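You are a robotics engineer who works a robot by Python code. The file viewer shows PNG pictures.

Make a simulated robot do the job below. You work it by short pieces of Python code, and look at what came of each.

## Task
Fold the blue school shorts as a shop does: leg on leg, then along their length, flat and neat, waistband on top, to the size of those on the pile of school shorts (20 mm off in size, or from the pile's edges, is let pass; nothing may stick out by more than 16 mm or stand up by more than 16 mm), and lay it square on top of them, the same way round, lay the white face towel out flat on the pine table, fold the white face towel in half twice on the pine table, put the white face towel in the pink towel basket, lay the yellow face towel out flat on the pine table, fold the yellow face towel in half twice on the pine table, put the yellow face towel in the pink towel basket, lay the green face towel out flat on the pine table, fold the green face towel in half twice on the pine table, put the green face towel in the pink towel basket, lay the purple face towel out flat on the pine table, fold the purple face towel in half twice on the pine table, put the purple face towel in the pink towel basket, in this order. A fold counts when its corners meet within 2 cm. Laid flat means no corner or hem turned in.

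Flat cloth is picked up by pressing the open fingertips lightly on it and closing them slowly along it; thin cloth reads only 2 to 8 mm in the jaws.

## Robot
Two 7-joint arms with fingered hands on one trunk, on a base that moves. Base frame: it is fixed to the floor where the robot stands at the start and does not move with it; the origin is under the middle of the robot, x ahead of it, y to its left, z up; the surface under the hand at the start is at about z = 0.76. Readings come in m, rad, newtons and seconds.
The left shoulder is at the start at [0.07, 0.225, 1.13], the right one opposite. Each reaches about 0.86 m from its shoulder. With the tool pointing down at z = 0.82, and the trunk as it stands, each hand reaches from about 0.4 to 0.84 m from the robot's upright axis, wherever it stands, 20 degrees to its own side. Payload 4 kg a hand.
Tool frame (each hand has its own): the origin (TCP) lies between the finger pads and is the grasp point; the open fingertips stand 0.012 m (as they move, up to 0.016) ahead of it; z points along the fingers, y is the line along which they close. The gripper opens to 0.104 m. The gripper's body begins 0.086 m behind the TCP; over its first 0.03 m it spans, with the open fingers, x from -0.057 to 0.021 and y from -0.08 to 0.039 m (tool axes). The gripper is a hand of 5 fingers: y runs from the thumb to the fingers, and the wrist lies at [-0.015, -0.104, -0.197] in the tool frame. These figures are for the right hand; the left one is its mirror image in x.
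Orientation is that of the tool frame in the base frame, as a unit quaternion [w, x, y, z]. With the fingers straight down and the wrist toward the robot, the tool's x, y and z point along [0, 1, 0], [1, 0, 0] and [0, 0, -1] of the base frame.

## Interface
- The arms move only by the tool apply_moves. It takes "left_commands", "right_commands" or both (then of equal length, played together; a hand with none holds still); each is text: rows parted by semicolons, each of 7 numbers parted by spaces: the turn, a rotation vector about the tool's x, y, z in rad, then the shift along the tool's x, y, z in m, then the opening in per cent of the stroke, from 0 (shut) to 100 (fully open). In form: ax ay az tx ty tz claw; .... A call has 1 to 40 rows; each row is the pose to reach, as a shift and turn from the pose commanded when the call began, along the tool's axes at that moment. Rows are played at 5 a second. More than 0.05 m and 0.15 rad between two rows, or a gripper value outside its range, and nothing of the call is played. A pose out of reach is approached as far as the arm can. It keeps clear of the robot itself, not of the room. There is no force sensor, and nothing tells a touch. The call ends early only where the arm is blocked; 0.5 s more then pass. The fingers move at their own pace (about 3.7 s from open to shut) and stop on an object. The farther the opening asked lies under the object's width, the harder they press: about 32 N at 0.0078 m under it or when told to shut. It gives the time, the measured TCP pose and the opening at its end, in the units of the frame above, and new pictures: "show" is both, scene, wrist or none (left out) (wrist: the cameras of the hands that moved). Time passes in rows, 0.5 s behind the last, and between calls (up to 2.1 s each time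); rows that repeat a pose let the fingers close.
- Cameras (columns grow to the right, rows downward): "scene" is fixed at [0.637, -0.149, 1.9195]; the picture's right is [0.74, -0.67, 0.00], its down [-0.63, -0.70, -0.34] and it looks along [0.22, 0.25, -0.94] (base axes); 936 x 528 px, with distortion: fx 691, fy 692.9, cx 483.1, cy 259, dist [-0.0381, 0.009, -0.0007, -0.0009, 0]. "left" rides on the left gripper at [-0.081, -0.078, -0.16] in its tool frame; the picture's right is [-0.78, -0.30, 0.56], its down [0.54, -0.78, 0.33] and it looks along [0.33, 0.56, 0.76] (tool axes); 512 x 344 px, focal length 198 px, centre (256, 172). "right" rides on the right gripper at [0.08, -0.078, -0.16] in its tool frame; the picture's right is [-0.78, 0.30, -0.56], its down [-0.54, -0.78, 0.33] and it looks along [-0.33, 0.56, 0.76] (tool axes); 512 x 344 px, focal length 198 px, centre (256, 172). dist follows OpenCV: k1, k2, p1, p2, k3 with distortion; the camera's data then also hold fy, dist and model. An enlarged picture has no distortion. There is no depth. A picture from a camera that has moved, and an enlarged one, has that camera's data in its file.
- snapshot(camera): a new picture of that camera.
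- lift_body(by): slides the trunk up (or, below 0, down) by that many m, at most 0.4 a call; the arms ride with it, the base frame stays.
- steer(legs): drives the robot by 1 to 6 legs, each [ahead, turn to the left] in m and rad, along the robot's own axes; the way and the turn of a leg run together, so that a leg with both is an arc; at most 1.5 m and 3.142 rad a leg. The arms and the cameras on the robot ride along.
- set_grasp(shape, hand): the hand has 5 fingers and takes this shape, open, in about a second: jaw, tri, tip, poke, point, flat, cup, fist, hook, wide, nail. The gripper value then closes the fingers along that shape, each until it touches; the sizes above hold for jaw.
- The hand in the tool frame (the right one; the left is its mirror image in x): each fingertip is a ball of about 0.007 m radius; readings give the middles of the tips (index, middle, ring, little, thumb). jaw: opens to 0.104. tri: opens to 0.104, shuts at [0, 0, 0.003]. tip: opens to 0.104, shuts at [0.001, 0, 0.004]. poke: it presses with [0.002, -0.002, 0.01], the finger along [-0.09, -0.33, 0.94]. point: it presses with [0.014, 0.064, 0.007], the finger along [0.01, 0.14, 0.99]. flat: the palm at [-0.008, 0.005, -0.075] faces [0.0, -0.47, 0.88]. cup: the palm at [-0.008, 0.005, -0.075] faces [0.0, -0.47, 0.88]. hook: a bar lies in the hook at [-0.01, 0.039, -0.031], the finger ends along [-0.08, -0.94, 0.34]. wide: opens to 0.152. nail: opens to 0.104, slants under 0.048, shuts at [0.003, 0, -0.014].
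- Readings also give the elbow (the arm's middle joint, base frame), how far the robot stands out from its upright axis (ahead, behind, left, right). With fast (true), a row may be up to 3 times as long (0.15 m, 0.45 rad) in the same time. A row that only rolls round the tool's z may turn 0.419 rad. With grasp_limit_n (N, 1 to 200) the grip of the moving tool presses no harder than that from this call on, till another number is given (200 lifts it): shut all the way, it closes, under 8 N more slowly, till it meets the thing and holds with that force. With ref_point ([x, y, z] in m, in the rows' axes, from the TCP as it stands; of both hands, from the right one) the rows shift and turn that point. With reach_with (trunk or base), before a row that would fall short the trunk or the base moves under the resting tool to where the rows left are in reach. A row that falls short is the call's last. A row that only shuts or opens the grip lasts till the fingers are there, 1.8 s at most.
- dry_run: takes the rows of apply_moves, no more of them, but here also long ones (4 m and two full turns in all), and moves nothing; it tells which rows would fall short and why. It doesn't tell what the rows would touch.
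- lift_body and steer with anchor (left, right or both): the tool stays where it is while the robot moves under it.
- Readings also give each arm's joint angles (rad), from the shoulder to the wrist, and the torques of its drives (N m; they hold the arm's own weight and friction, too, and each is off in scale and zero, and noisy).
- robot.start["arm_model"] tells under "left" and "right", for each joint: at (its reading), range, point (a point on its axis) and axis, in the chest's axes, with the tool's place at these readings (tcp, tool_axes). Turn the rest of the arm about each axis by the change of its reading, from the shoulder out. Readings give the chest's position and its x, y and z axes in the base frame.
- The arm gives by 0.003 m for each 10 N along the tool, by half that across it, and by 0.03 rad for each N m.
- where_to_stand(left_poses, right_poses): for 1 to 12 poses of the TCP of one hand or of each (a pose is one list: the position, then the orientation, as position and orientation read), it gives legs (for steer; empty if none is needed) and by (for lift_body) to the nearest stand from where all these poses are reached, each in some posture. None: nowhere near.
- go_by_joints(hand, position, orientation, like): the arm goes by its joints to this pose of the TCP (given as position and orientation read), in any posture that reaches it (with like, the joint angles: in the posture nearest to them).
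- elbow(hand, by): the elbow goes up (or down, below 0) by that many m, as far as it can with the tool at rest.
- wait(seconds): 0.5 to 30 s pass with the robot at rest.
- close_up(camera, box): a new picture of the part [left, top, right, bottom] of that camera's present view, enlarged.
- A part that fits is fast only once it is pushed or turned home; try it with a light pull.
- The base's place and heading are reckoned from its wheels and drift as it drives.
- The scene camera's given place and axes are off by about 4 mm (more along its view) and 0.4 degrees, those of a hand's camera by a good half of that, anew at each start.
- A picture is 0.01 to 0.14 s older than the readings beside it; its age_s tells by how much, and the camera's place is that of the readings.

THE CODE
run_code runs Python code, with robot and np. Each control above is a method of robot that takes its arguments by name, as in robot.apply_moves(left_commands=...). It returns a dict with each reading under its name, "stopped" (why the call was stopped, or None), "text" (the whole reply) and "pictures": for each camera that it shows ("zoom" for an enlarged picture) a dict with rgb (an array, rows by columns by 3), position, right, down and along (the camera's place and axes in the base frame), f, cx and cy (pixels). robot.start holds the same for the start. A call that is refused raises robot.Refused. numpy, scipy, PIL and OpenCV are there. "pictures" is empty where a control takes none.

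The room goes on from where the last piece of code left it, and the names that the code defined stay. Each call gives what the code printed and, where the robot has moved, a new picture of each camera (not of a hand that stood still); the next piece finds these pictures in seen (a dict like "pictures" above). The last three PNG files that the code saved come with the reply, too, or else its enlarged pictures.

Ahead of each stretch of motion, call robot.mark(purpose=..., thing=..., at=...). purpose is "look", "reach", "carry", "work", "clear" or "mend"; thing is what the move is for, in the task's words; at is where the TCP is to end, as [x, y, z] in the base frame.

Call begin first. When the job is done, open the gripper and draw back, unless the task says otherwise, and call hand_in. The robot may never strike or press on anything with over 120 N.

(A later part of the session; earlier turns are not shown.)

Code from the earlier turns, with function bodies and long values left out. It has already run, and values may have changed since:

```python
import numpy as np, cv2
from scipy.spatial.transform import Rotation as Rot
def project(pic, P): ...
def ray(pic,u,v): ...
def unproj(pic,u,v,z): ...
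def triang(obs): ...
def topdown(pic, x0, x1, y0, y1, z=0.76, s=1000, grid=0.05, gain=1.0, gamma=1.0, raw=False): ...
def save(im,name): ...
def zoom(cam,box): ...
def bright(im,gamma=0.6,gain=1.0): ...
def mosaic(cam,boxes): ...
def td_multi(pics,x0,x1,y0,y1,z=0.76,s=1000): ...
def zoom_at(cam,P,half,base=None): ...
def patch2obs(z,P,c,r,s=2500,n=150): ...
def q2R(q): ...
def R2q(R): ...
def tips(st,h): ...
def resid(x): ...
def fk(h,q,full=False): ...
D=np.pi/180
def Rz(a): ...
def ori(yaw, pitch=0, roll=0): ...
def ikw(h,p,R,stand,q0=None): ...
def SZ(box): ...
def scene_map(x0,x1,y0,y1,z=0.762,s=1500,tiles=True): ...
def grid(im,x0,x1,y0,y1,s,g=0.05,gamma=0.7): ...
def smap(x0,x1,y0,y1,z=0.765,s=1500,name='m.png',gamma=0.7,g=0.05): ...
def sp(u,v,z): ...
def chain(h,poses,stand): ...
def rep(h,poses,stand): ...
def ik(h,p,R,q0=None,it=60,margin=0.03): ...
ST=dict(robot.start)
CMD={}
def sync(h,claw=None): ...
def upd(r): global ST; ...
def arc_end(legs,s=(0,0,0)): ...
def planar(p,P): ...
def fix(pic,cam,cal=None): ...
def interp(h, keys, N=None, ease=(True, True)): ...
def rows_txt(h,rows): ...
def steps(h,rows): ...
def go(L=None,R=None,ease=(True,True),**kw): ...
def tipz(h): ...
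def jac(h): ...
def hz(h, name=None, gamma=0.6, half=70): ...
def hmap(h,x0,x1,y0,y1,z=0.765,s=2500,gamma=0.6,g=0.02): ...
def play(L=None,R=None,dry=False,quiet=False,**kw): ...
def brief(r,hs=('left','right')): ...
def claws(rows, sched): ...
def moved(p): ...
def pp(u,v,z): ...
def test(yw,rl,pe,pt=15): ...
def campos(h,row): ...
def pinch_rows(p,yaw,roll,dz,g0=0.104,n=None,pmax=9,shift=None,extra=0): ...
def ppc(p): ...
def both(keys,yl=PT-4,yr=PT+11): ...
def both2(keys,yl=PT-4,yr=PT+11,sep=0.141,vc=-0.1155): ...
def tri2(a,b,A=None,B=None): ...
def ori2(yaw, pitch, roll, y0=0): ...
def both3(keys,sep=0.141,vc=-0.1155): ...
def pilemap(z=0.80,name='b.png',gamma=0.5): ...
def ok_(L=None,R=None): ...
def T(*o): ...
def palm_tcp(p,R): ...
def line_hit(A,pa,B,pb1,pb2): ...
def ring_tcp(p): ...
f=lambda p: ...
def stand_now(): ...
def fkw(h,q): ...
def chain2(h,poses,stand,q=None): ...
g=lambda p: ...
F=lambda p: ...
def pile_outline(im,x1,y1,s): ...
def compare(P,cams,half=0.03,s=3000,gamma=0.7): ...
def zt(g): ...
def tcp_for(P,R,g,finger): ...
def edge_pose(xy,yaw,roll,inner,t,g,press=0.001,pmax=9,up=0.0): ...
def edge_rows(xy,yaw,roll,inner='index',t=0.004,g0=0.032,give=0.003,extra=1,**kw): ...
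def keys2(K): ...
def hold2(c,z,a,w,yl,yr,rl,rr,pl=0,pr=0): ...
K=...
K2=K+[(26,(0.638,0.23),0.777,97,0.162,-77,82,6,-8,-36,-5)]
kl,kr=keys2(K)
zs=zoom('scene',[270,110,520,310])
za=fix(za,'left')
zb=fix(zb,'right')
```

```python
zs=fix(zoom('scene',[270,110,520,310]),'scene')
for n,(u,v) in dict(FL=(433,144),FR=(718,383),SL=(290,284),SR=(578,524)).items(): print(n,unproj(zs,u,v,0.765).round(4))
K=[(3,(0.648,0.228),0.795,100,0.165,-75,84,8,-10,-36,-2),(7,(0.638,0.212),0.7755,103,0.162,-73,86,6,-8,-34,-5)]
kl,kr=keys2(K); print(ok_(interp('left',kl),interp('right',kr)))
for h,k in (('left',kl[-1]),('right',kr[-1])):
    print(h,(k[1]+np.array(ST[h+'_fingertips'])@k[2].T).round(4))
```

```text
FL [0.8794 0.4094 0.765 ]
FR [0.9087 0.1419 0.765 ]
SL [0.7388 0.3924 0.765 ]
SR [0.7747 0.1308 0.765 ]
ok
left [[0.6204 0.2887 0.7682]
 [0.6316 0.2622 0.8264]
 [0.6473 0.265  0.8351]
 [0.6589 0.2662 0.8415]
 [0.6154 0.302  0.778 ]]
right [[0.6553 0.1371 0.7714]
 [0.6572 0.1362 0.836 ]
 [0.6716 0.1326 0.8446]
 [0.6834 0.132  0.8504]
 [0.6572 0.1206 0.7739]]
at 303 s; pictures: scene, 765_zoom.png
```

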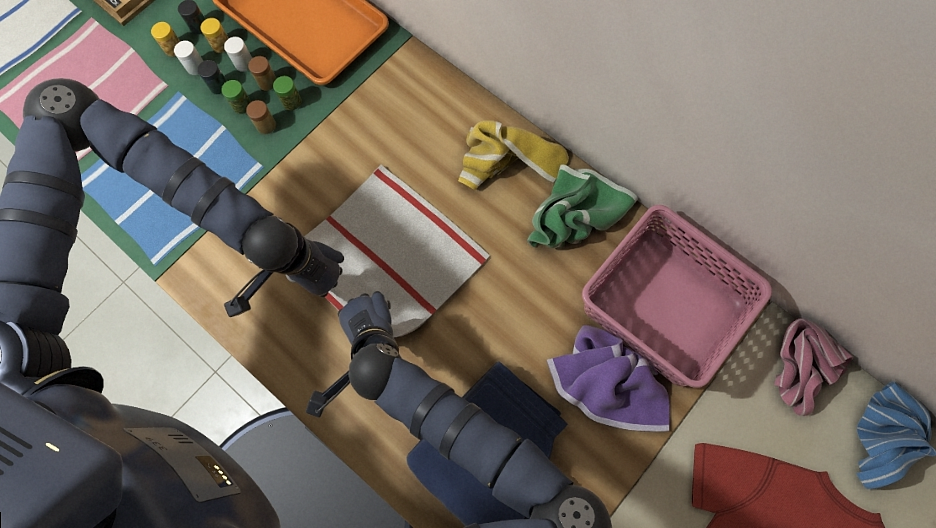

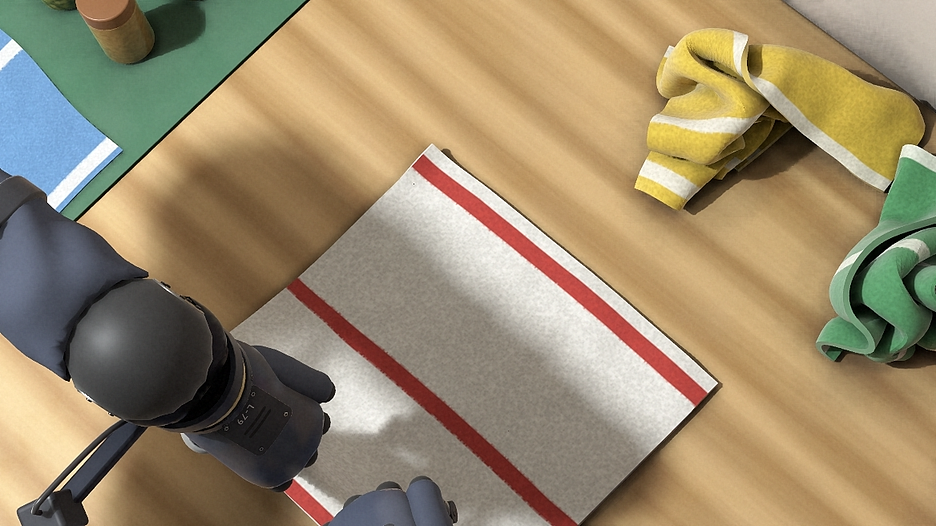

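```python
K=[(3,(0.650,0.231),0.798,99,0.165,-75,84,8,-10,-36,-2),(7,(0.640,0.217),0.779,101,0.162,-74,85,6,-8,-34,-5)]
kl,kr=keys2(K); kr[-1]=(7,kr[-1][1]-[0,0,0.003],kr[-1][2],None)
robot.mark(purpose='work',thing='white face towel',at=[0.64,0.217,0.779])
go(kl,kr)
za=zoom('left',[215,175,345,275]); save(bright(za['rgb'],0.55),'a.png'); za=fix(za,'left')
zb=zoom('right',[185,50,335,270]); save(bright(zb['rgb'],0.6),'b.png'); zb=fix(zb,'right')
```

```text
t 304.5 stopped: None chest z 1.1297 
   left [0.6242 0.2966 0.7788] err [-0.3  0.1 -0.2] rot 0.005 gap 0.0000 q [ 1.53  0.66 -1.98  2.15  1.18 -1.19  0.13]
   right [0.6559 0.1376 0.7758] err [ 0.4  0.1 -0.2] rot 0.003 gap 0.0000 q [ 1.34  0.6  -1.85  2.15  0.81 -0.87  0.44]
at 305 s; pictures: scene, right, left, a.png, b.png
```

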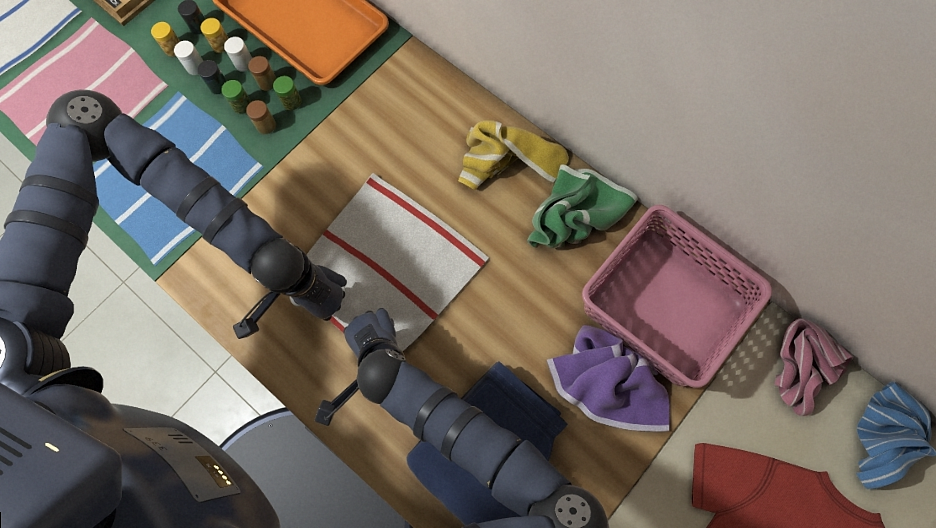

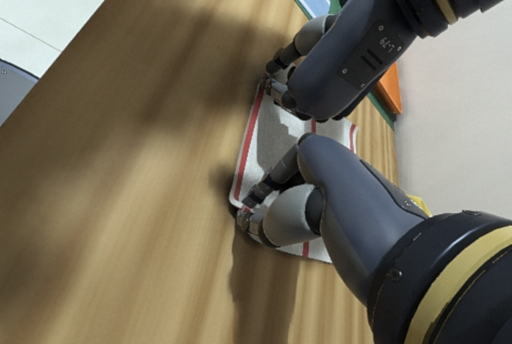

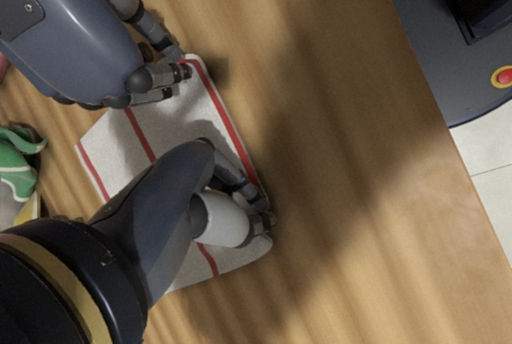

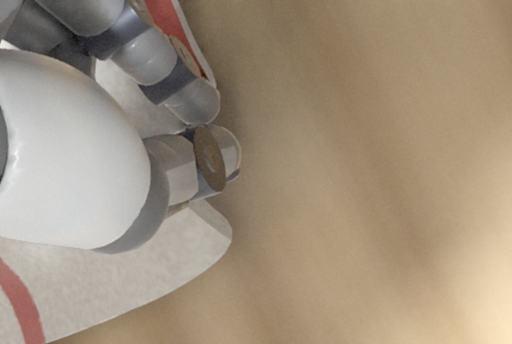

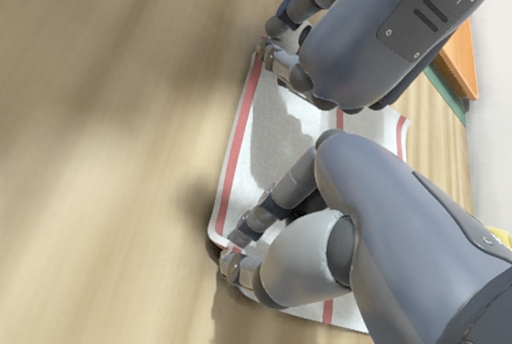

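```python
print(ST['left_fingertips'][0],ST['left_fingertips'][4],ST['right_fingertips'][0],ST['right_fingertips'][4])
save(hmap('left',0.59,0.72,0.25,0.40,0.765,5500,0.55,0.01),'a.png')
zb=zoom('right',[235,55,295,100]); save(bright(zb['rgb'],0.6),'b.png')
zb=zoom('right',[215,185,285,245]); save(bright(zb['rgb'],0.6),'c.png')
```

```text
[-0.0008, 0.006, 0.0047] [-0.0007, -0.0113, 0.0045] [0.0018, 0.0043, 0.0035] [-0.0018, -0.012, 0.0038]
at 305 s; pictures: a.png, b.png, c.png
```

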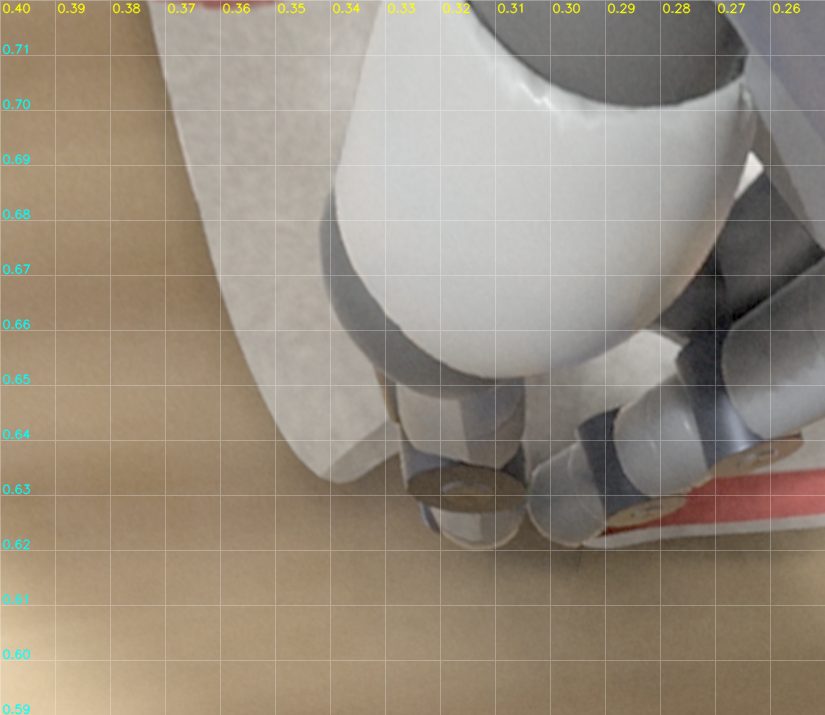

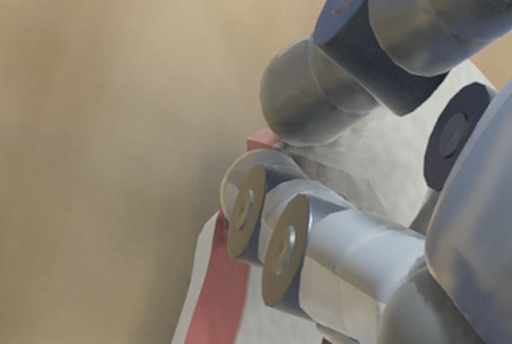

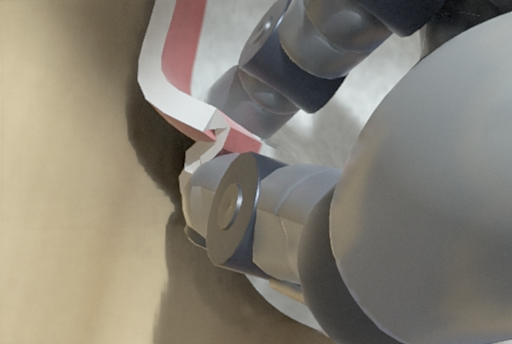

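```python
robot.mark(purpose='mend',thing='white face towel',at=[0.656,0.27,0.781])
for roll in (-15,-8,0):
    Rl=ori(-70,-36,roll)
    L=interp('left',[(4,(0.620,0.298,0.828),Rl,None),(7,(0.626,0.294,0.806),Rl,None),(12,(0.658,0.268,0.781),Rl,None)])
    r=ok_(L); print(roll,r)
    if r=='ok': break
play(L)
za=zoom('left',[215,175,345,275]); save(bright(za['rgb'],0.55),'a.png')
save(hmap('left',0.59,0.72,0.23,0.38,0.765,5500,0.55,0.01),'b.png')
```

```text
-15 ok
t 308.1 stopped: None chest z 1.1284 
   left [0.658  0.2677 0.7817] err [ 0.  -0.3  0.7] rot 0.001 gap 0.0000 q [ 1.48  0.5  -1.88  1.71  1.71 -1.27 -0.22]
at 310 s; pictures: scene, left, a.png, b.png
```

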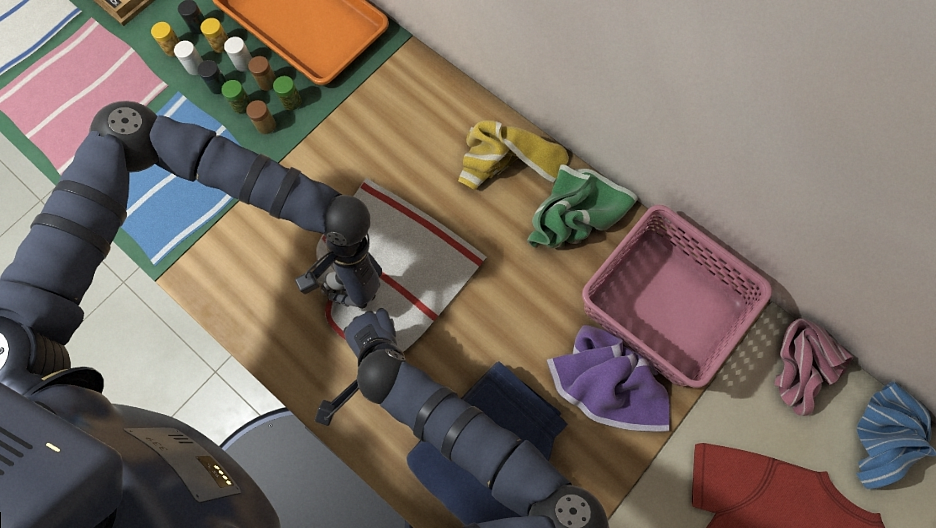

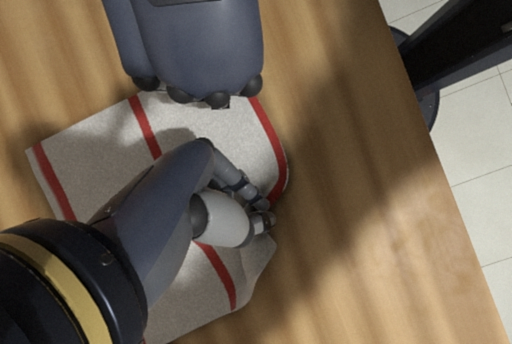

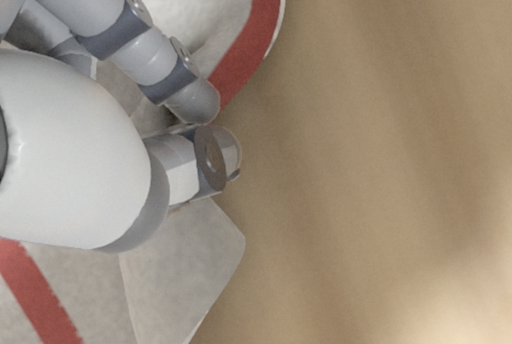

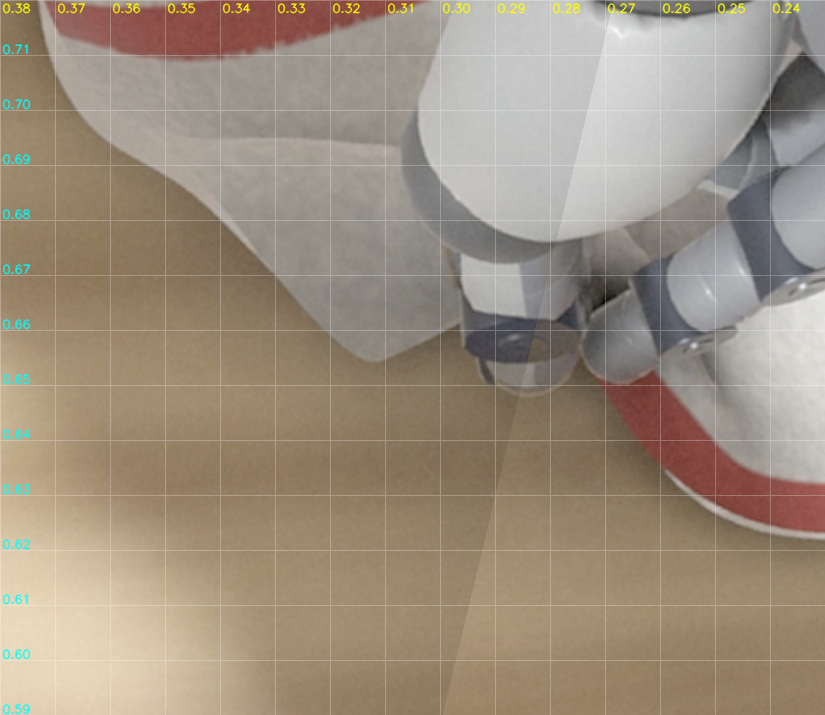

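```python
robot.mark(purpose='mend',thing='white face towel',at=[0.622,0.285,0.85])
L=interp('left',[(4,(0.632,0.285,0.815),ori(-68,-24,-6),None),(8,(0.622,0.283,0.85),ori(-65,-10,5),None)])
play(L)
za=zoom('left',[205,165,335,265]); save(bright(za['rgb'],0.55),'a.png')
pr=fix(robot.snapshot(camera='right')['pictures']['right'],'right')
uv=project(pr,np.array([[0.63,0.29,0.82]]))[0]; print(uv)
zb=zoom('right',[uv[0]-60,max(0,uv[1]-45),uv[0]+60,max(0,uv[1]-45)+90]); save(bright(zb['rgb'],0.6),'b.png')
```

```text
t 312.3 stopped: None chest z 1.1281 
   left [0.6213 0.2824 0.8506] err [-0.7 -0.6  0.6] rot 0.006 gap 0.0000 q [ 1.57  1.01 -1.82  2.34  1.27 -0.92  0.09]
[301.0114  65.2829]
at 314 s; pictures: scene, left, a.png, b.png
```

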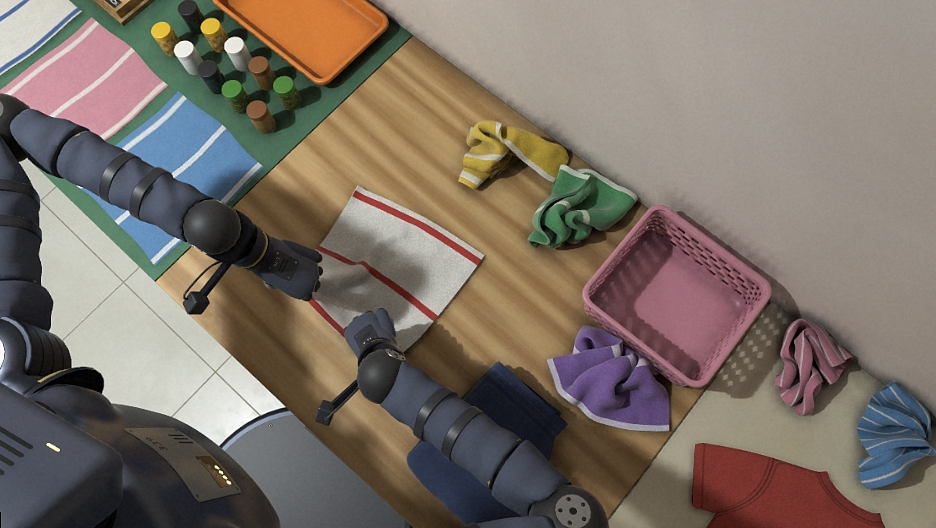

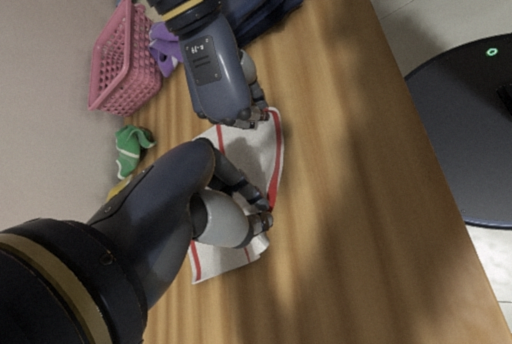

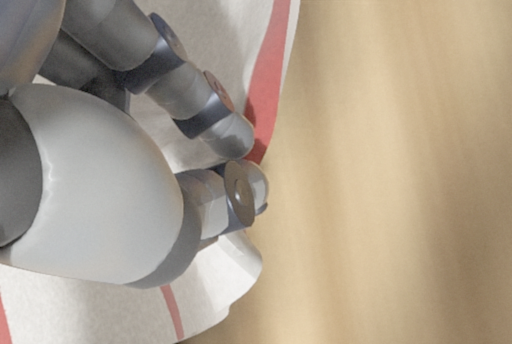

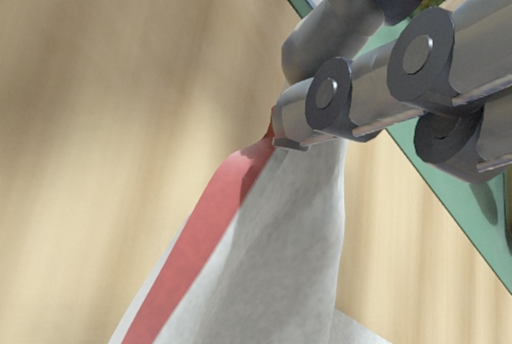

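```python
robot.mark(purpose='mend',thing='white face towel',at=[0.632,0.29,0.865])
L=claws(interp('left',[(2,(0.630,0.285,0.856),None,None),(6,(0.634,0.29,0.865),ori(-55,-5,5),None)]),{1:35})
play(L)
za=zoom('left',[175,145,355,285]); save(bright(za['rgb'],0.55),'a.png')
save(hmap('left',0.57,0.75,0.20,0.40,0.765,4200,0.55,0.02),'b.png')
```

```text
t 315.8 stopped: None chest z 1.1281 
   left [0.634  0.2896 0.8647] err [ 0.  -0.4 -0.3] rot 0.004 gap 0.0369 q [ 1.55  1.08 -1.78  2.37  1.18 -0.89  0.25]
at 316 s; pictures: scene, left, a.png, b.png
```

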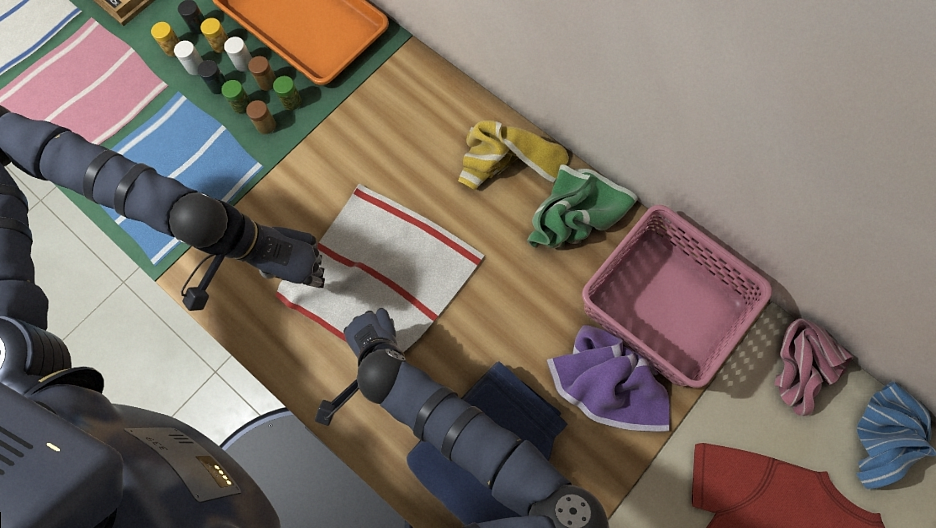

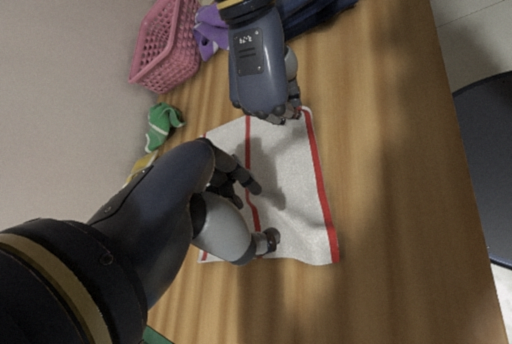

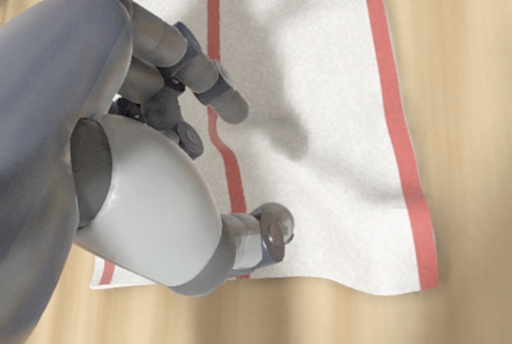

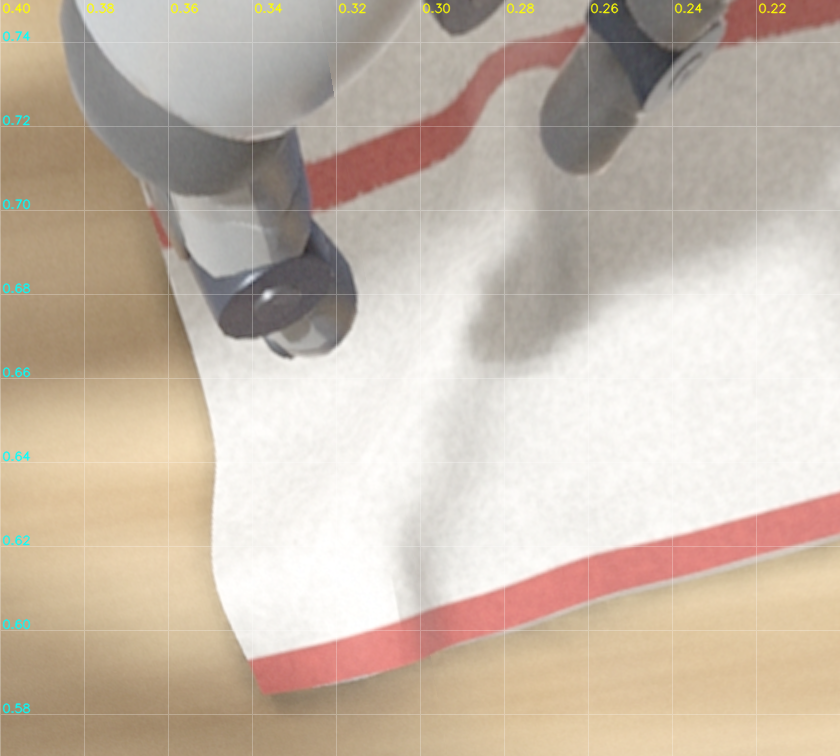

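```python
robot.mark(purpose='clear',thing='white face towel',at=[0.66,0.11,0.865])
R=claws(interp('right',[(3,(0.656,0.134,0.805),ori(84,-3,-8),None),(5,(0.656,0.133,0.812),None,None),(11,(0.665,0.115,0.865),ori(62,0,-5),None)]),{3:45})
play(None,R)
smap(0.54,0.96,0.03,0.47,0.765,2000,'m.png',0.8)
save(hmap('right',0.56,0.94,0.04,0.46,0.765,2000,0.9,0.05),'b.png')
```

```text
t 318.4 stopped: None chest z 1.1292 
   right [0.6651 0.115  0.8647] err [ 0.1  0.  -0.3] rot 0.006 gap 0.0465 q [ 1.41  0.72 -1.67  2.36  0.82 -1.1   0.84]
map: x=0.960-row/2000  y=0.470-col/2000
at 318 s; pictures: scene, right, m.png, b.png
```

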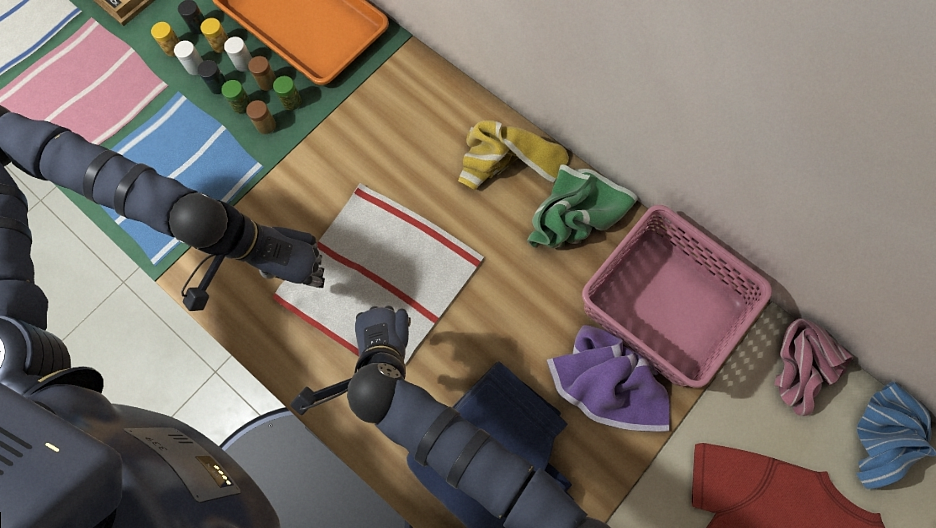

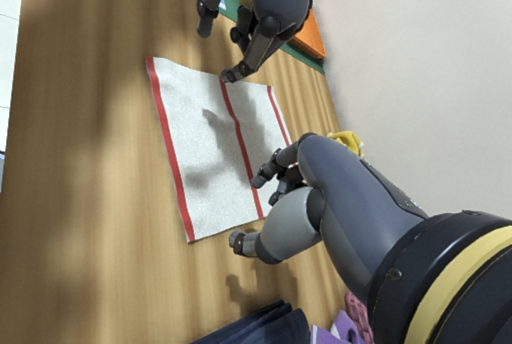

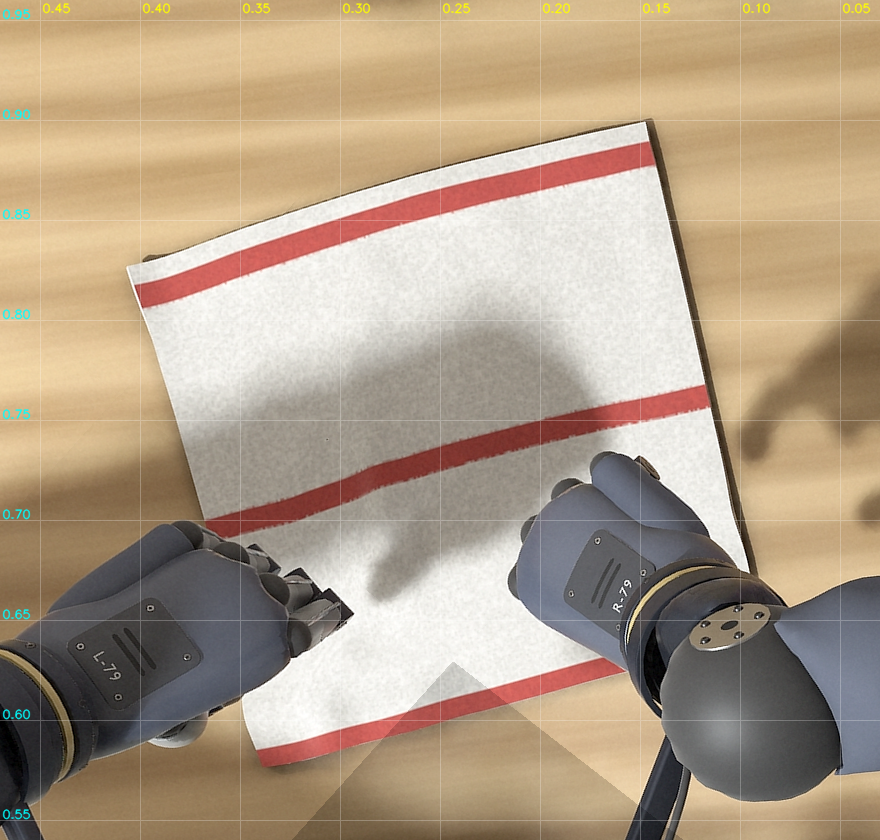

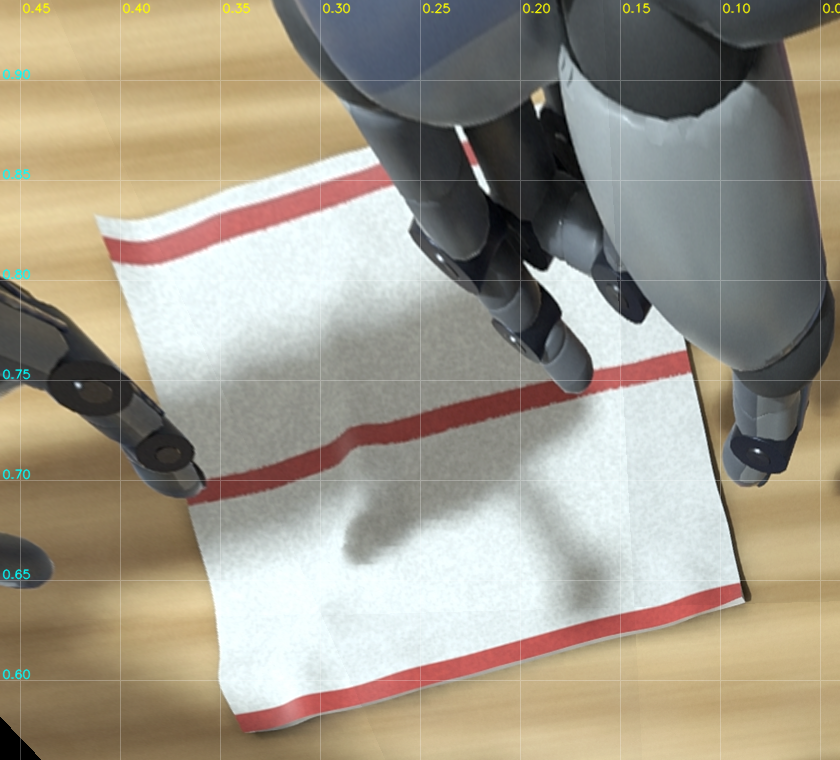

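```python
ZT=0.7606
def U(a): return np.array([np.cos(a*D),np.sin(a*D)])
def ang(v): return np.degrees(np.arctan2(v[1],v[0]))
def unit(v): v=np.array(v,float); return v/np.linalg.norm(v)
def sep(h):
    F=np.array(ST[h+'_fingertips']); return np.linalg.norm(F[0]-F[4])
def close_rows(xy,yaw,roll,inner='index',t=0.0014,g0=0.048,**kw):
    R=edge_rows(xy,yaw,roll,inner,t=t,g0=g0,give=-0.001,**kw)
    return [(p+[0,0,0.001*(i>=len(R)-3)],Rm,c) for i,(p,Rm,c) in enumerate(R)]
def from_(h,row,keys,**kw):
    # rows that start from a given row instead of the present command
    old=CMD[h]; CMD[h]=list(row)
    try: return interp(h,keys,**kw)
    finally: CMD[h]=old
cB,cA,cD,cC=map(np.array,[(0.576,0.340),(0.640,0.089),(0.8995,0.147),(0.826,0.404)])
hem=unit(cB-cA); u=unit(cD-cA+cC-cB); print(ang(hem),ang(u))
iR=cA+0.047*hem+0.021*u; iL=cB-0.047*hem+0.021*u
yR,yL=ang(hem)-14,ang(-hem)+14; print(iR,iL,yR,yL)
for rl,rr in [(0,0),(-8,0),(-15,5)]:
    pL,RL=edge_pose(iL,yL,rl,'index',0.0014,0.048); pR,RR=edge_pose(iR,yR,rr,'index',0.0014,0.048)
    L=claws(interp('left',[(5,pL+[0,0,0.03],RL,None),(9,pL,RL,None)]),{0:46})+close_rows(iL,yL,rl)
    R=claws(interp('right',[(5,pR+[0,0,0.03],RR,None),(9,pR,RR,None)]),{0:46})+close_rows(iR,yR,rr)
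    print(rl,rr,ok_(L,R),steps('left',L),steps('right',R))
```

```text
104.30448017634839 13.465957088622051
[0.6488 0.1394] [0.608  0.2993] 90.30448017634839 -61.69551982365161
0 0 ok (np.float64(0.02359031245013525), 0.052055078773322286) (np.float64(0.017558099376184494), 0.1485331930384788)
-8 0 ok (np.float64(0.02356896069082957), 0.08007601370873624) (np.float64(0.017558099376184494), 0.1485331930384788)
-15 5 ok (np.float64(0.023560280884499574), 0.11157280223426319) (np.float64(0.017541216614609573), 0.15491823860578788)
at 318 s; pictures: scene
```

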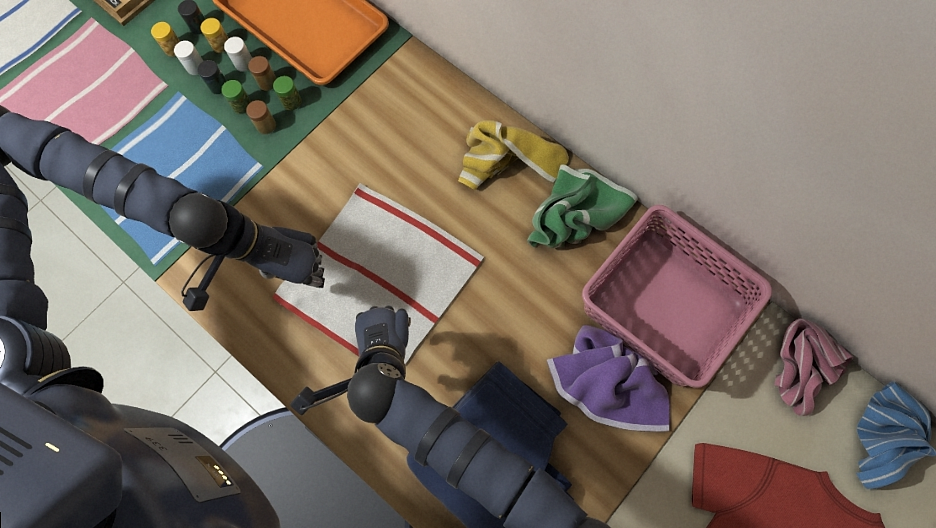

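```python
rl,rr=0,-4
pL,RL=edge_pose(iL,yL,rl,'index',0.0014,0.048); pR,RR=edge_pose(iR,yR,rr,'index',0.0014,0.048)
robot.mark(purpose='reach',thing='white face towel',at=((pL+pR)/2).round(3).tolist())
L=claws(interp('left',[(6,pL+[0,0,0.03],RL,None),(10,pL,RL,None)]),{0:46})
R=claws(interp('right',[(6,pR+[0,0,0.03],RR,None),(10,pR,RR,None)]),{0:46})
play(L,R); tipz('left'); tipz('right')
save(np.hstack([hz('left',gamma=0.6,half=50),hz('right',gamma=0.7,half=50)]),'a.png')
```

```text
t 320.8 stopped: None chest z 1.1294 
   left [0.5932 0.3271 0.7735] err [ 0.6 -0.9  2.6] rot 0.007 gap 0.0473 q [ 1.32  1.27 -1.92  2.26  1.27 -0.54 -0.24]
   right [0.6486 0.1079 0.7728] err [-0.2  1.   1.9] rot 0.004 gap 0.0464 q [ 1.34  0.76 -1.89  2.16  0.98 -0.64  0.15]
   left tips [[0.6079, 0.3, 0.7697], [0.5985, 0.3352, 0.8205], [0.6111, 0.3447, 0.8296], [0.5778, 0.3557, 0.7703]]
   right tips [[0.6487, 0.138, 0.769], [0.6535, 0.1037, 0.82], [0.6696, 0.101, 0.8305], [0.6489, 0.076, 0.7702]]
at 321 s; pictures: scene, right, left, a.png
```

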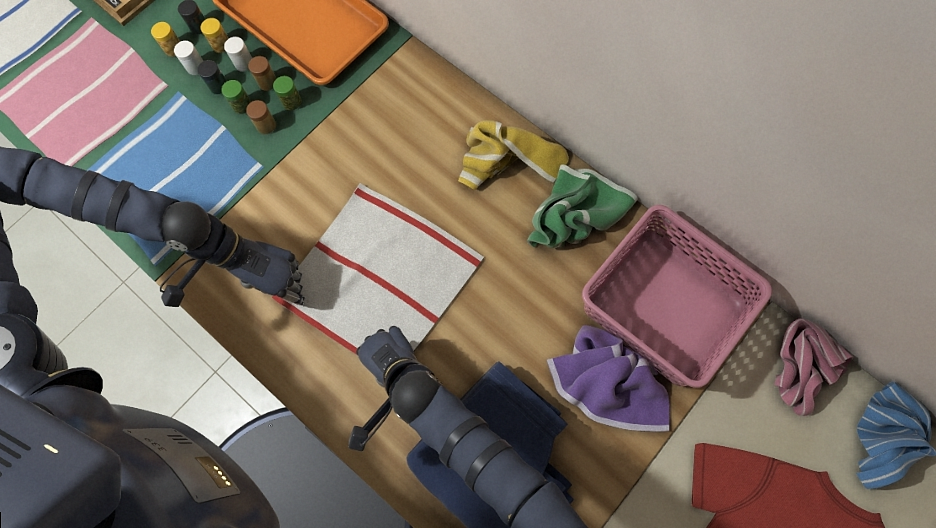

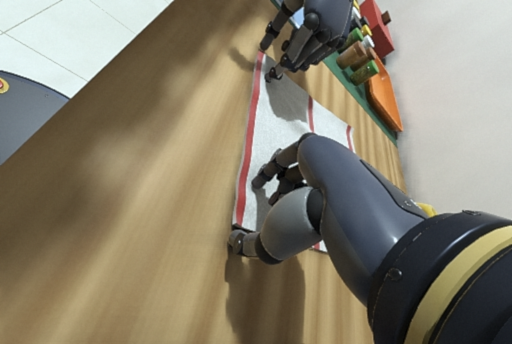

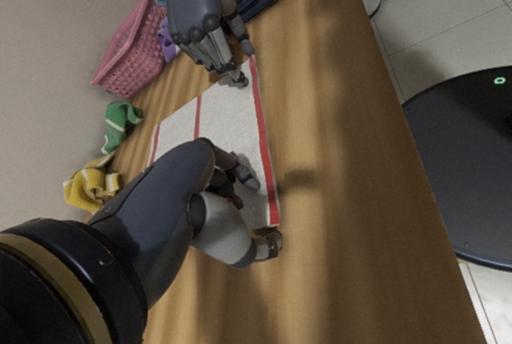

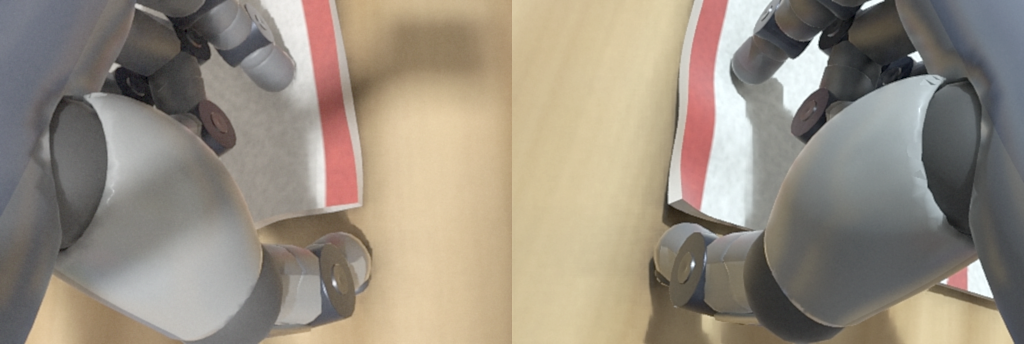

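```python
play(close_rows(iL,yL,rl,up=0.0008),close_rows(iR,yR,rr,up=0.0002)); print(sep('left'),sep('right'))
save(np.hstack([hz('left',gamma=0.6,half=35),hz('right',gamma=0.7,half=35)]),'a.png')
smap(0.54,0.96,0.03,0.47,0.765,2000,'m.png',0.8)
```

```text
t 323.3 stopped: None chest z 1.1293 
   left [0.6041 0.3065 0.7754] err [ 0.2 -0.4  1.4] rot 0.002 gap 0.0000 q [ 1.35  1.19 -1.93  2.25  1.21 -0.53 -0.13]
   right [0.6489 0.1309 0.7746] err [0.3 0.1 1.2] rot 0.006 gap 0.0000 q [ 1.32  0.69 -1.86  2.14  0.96 -0.67  0.2 ]
0.017654744404833507 0.01854427135263071
map: x=0.960-row/2000  y=0.470-col/2000
at 323 s; pictures: scene, right, left, a.png, m.png
```

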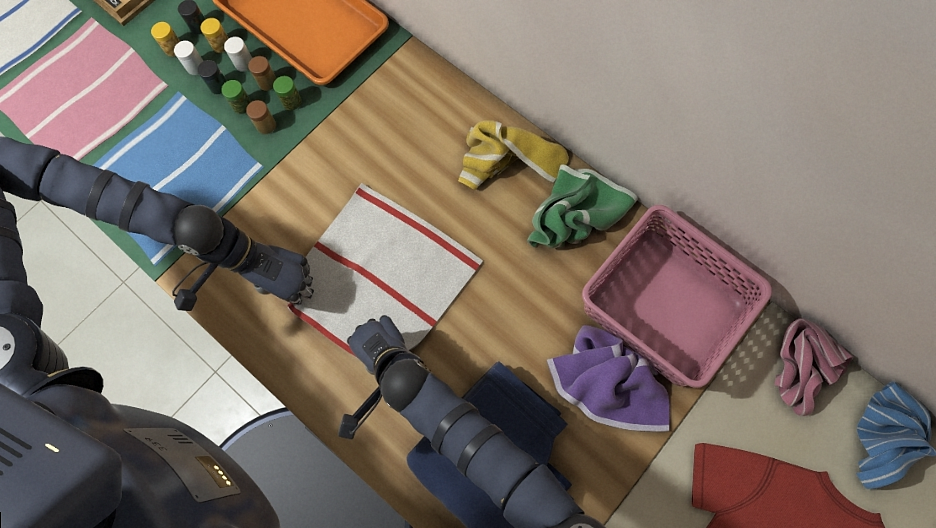

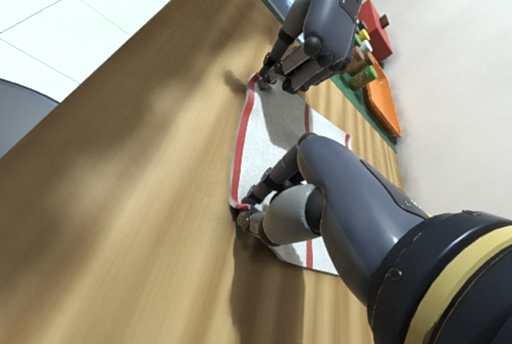

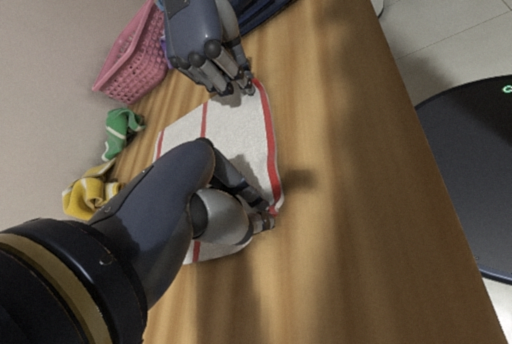

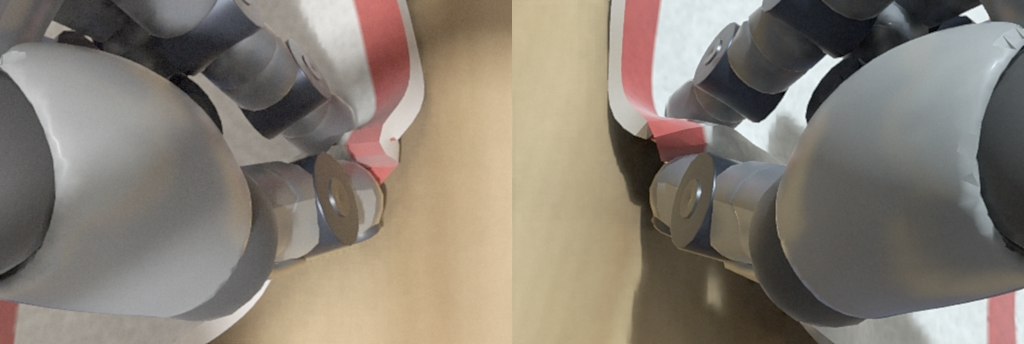

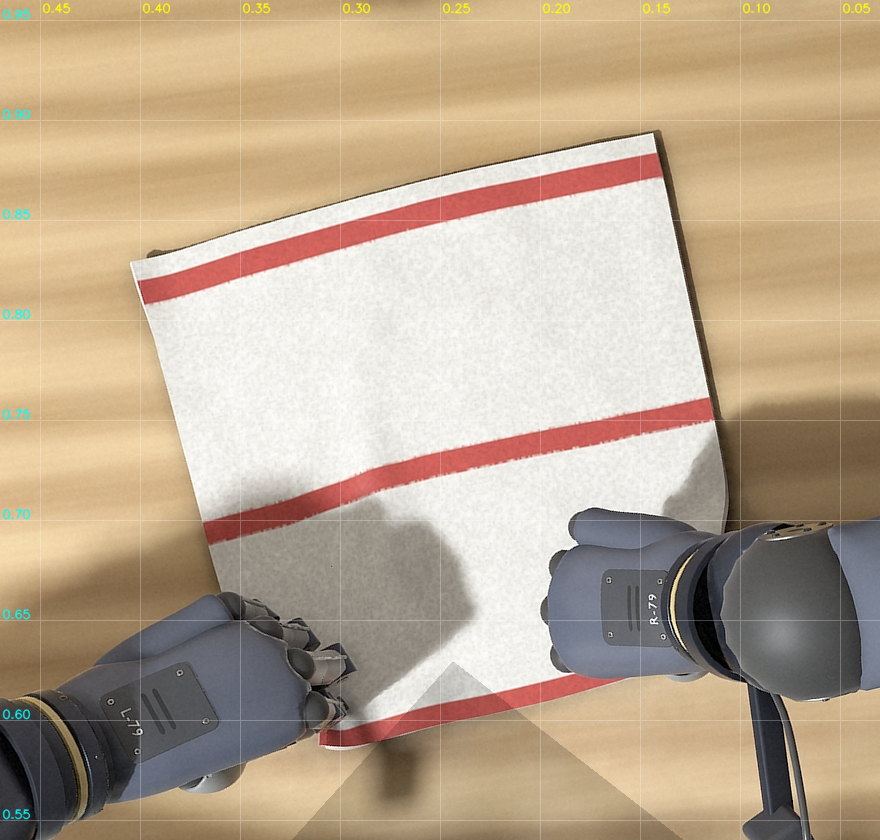

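```python
cC,cD=np.array([0.828,0.403]),np.array([0.894,0.143])
def fold_keys(h,target,zend,R1,rows=(3,6,9,12,15,18),H=None):
    p0=CMD[h][0]; R0=CMD[h][1]; S=np.linalg.norm(np.array(target)-p0[:2]); H=H or 0.468*S
    fs=(0.15,0.33,0.5,0.68,0.85,1.0); hs=(0.365,0.76,1.0,0.83,0.45,0.0); keys=[]
    dR=Rot.from_matrix(R1@R0.T).as_rotvec()
    for r,f,hh in zip(rows,fs,hs):
        base=p0[2]+(zend-p0[2])*max(0,2*f-1)
        keys.append((r,np.r_[p0[:2]+f*(np.array(target)-p0[:2]),base+H*hh],Rot.from_rotvec(dR*f).as_matrix()@R0,None))
    return keys
hem=unit(cC-cD); u=U(13.3)
tL=cC-0.0435*hem-0.021*u; tR=cD+0.0435*hem-0.021*u; print(tL,tR,np.linalg.norm(tL-tR))
for r_ in (-10,0,8):
    kl=fold_keys('left',tL,0.790,ori(-70,5,r_)); kr=fold_keys('right',tR,0.790,ori(98,5,-r_))
    res=ok_(interp('left',kl),interp('right',kr)); print(r_,res)
    if res=='ok': break
robot.mark(purpose='work',thing='white face towel',at=np.r_[(tL+tR)/2,0.79].round(3).tolist())
go(kl,kr); print(sep('left'),sep('right'))
save(np.hstack([hz('left',gamma=0.6,half=55),hz('right',gamma=0.7,half=55)]),'a.png')
smap(0.62,0.98,0.06,0.47,0.765,2200,'m.png',0.8)
```

```text
[0.8183 0.356 ] [0.8629 0.1803] 0.18124615561084945
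-10 ok
t 327.5 stopped: None chest z 1.1295 
   left [0.8179 0.3552 0.7899] err [-0.4 -0.8 -0.1] rot 0.001 gap 0.0000 q [ 1.31  0.7  -1.62  1.16  2.25 -1.04 -1.16]
   right [0.8632 0.1798 0.7894] err [ 0.3 -0.5 -0.6] rot 0.001 gap 0.0000 q [ 1.28  0.25 -1.53  0.87  2.13 -1.11 -1.11]
0.015182555779578086 0.01665562967888035
map: x=0.980-row/2200  y=0.470-col/2200
at 328 s; pictures: scene, right, left, a.png, m.png
```

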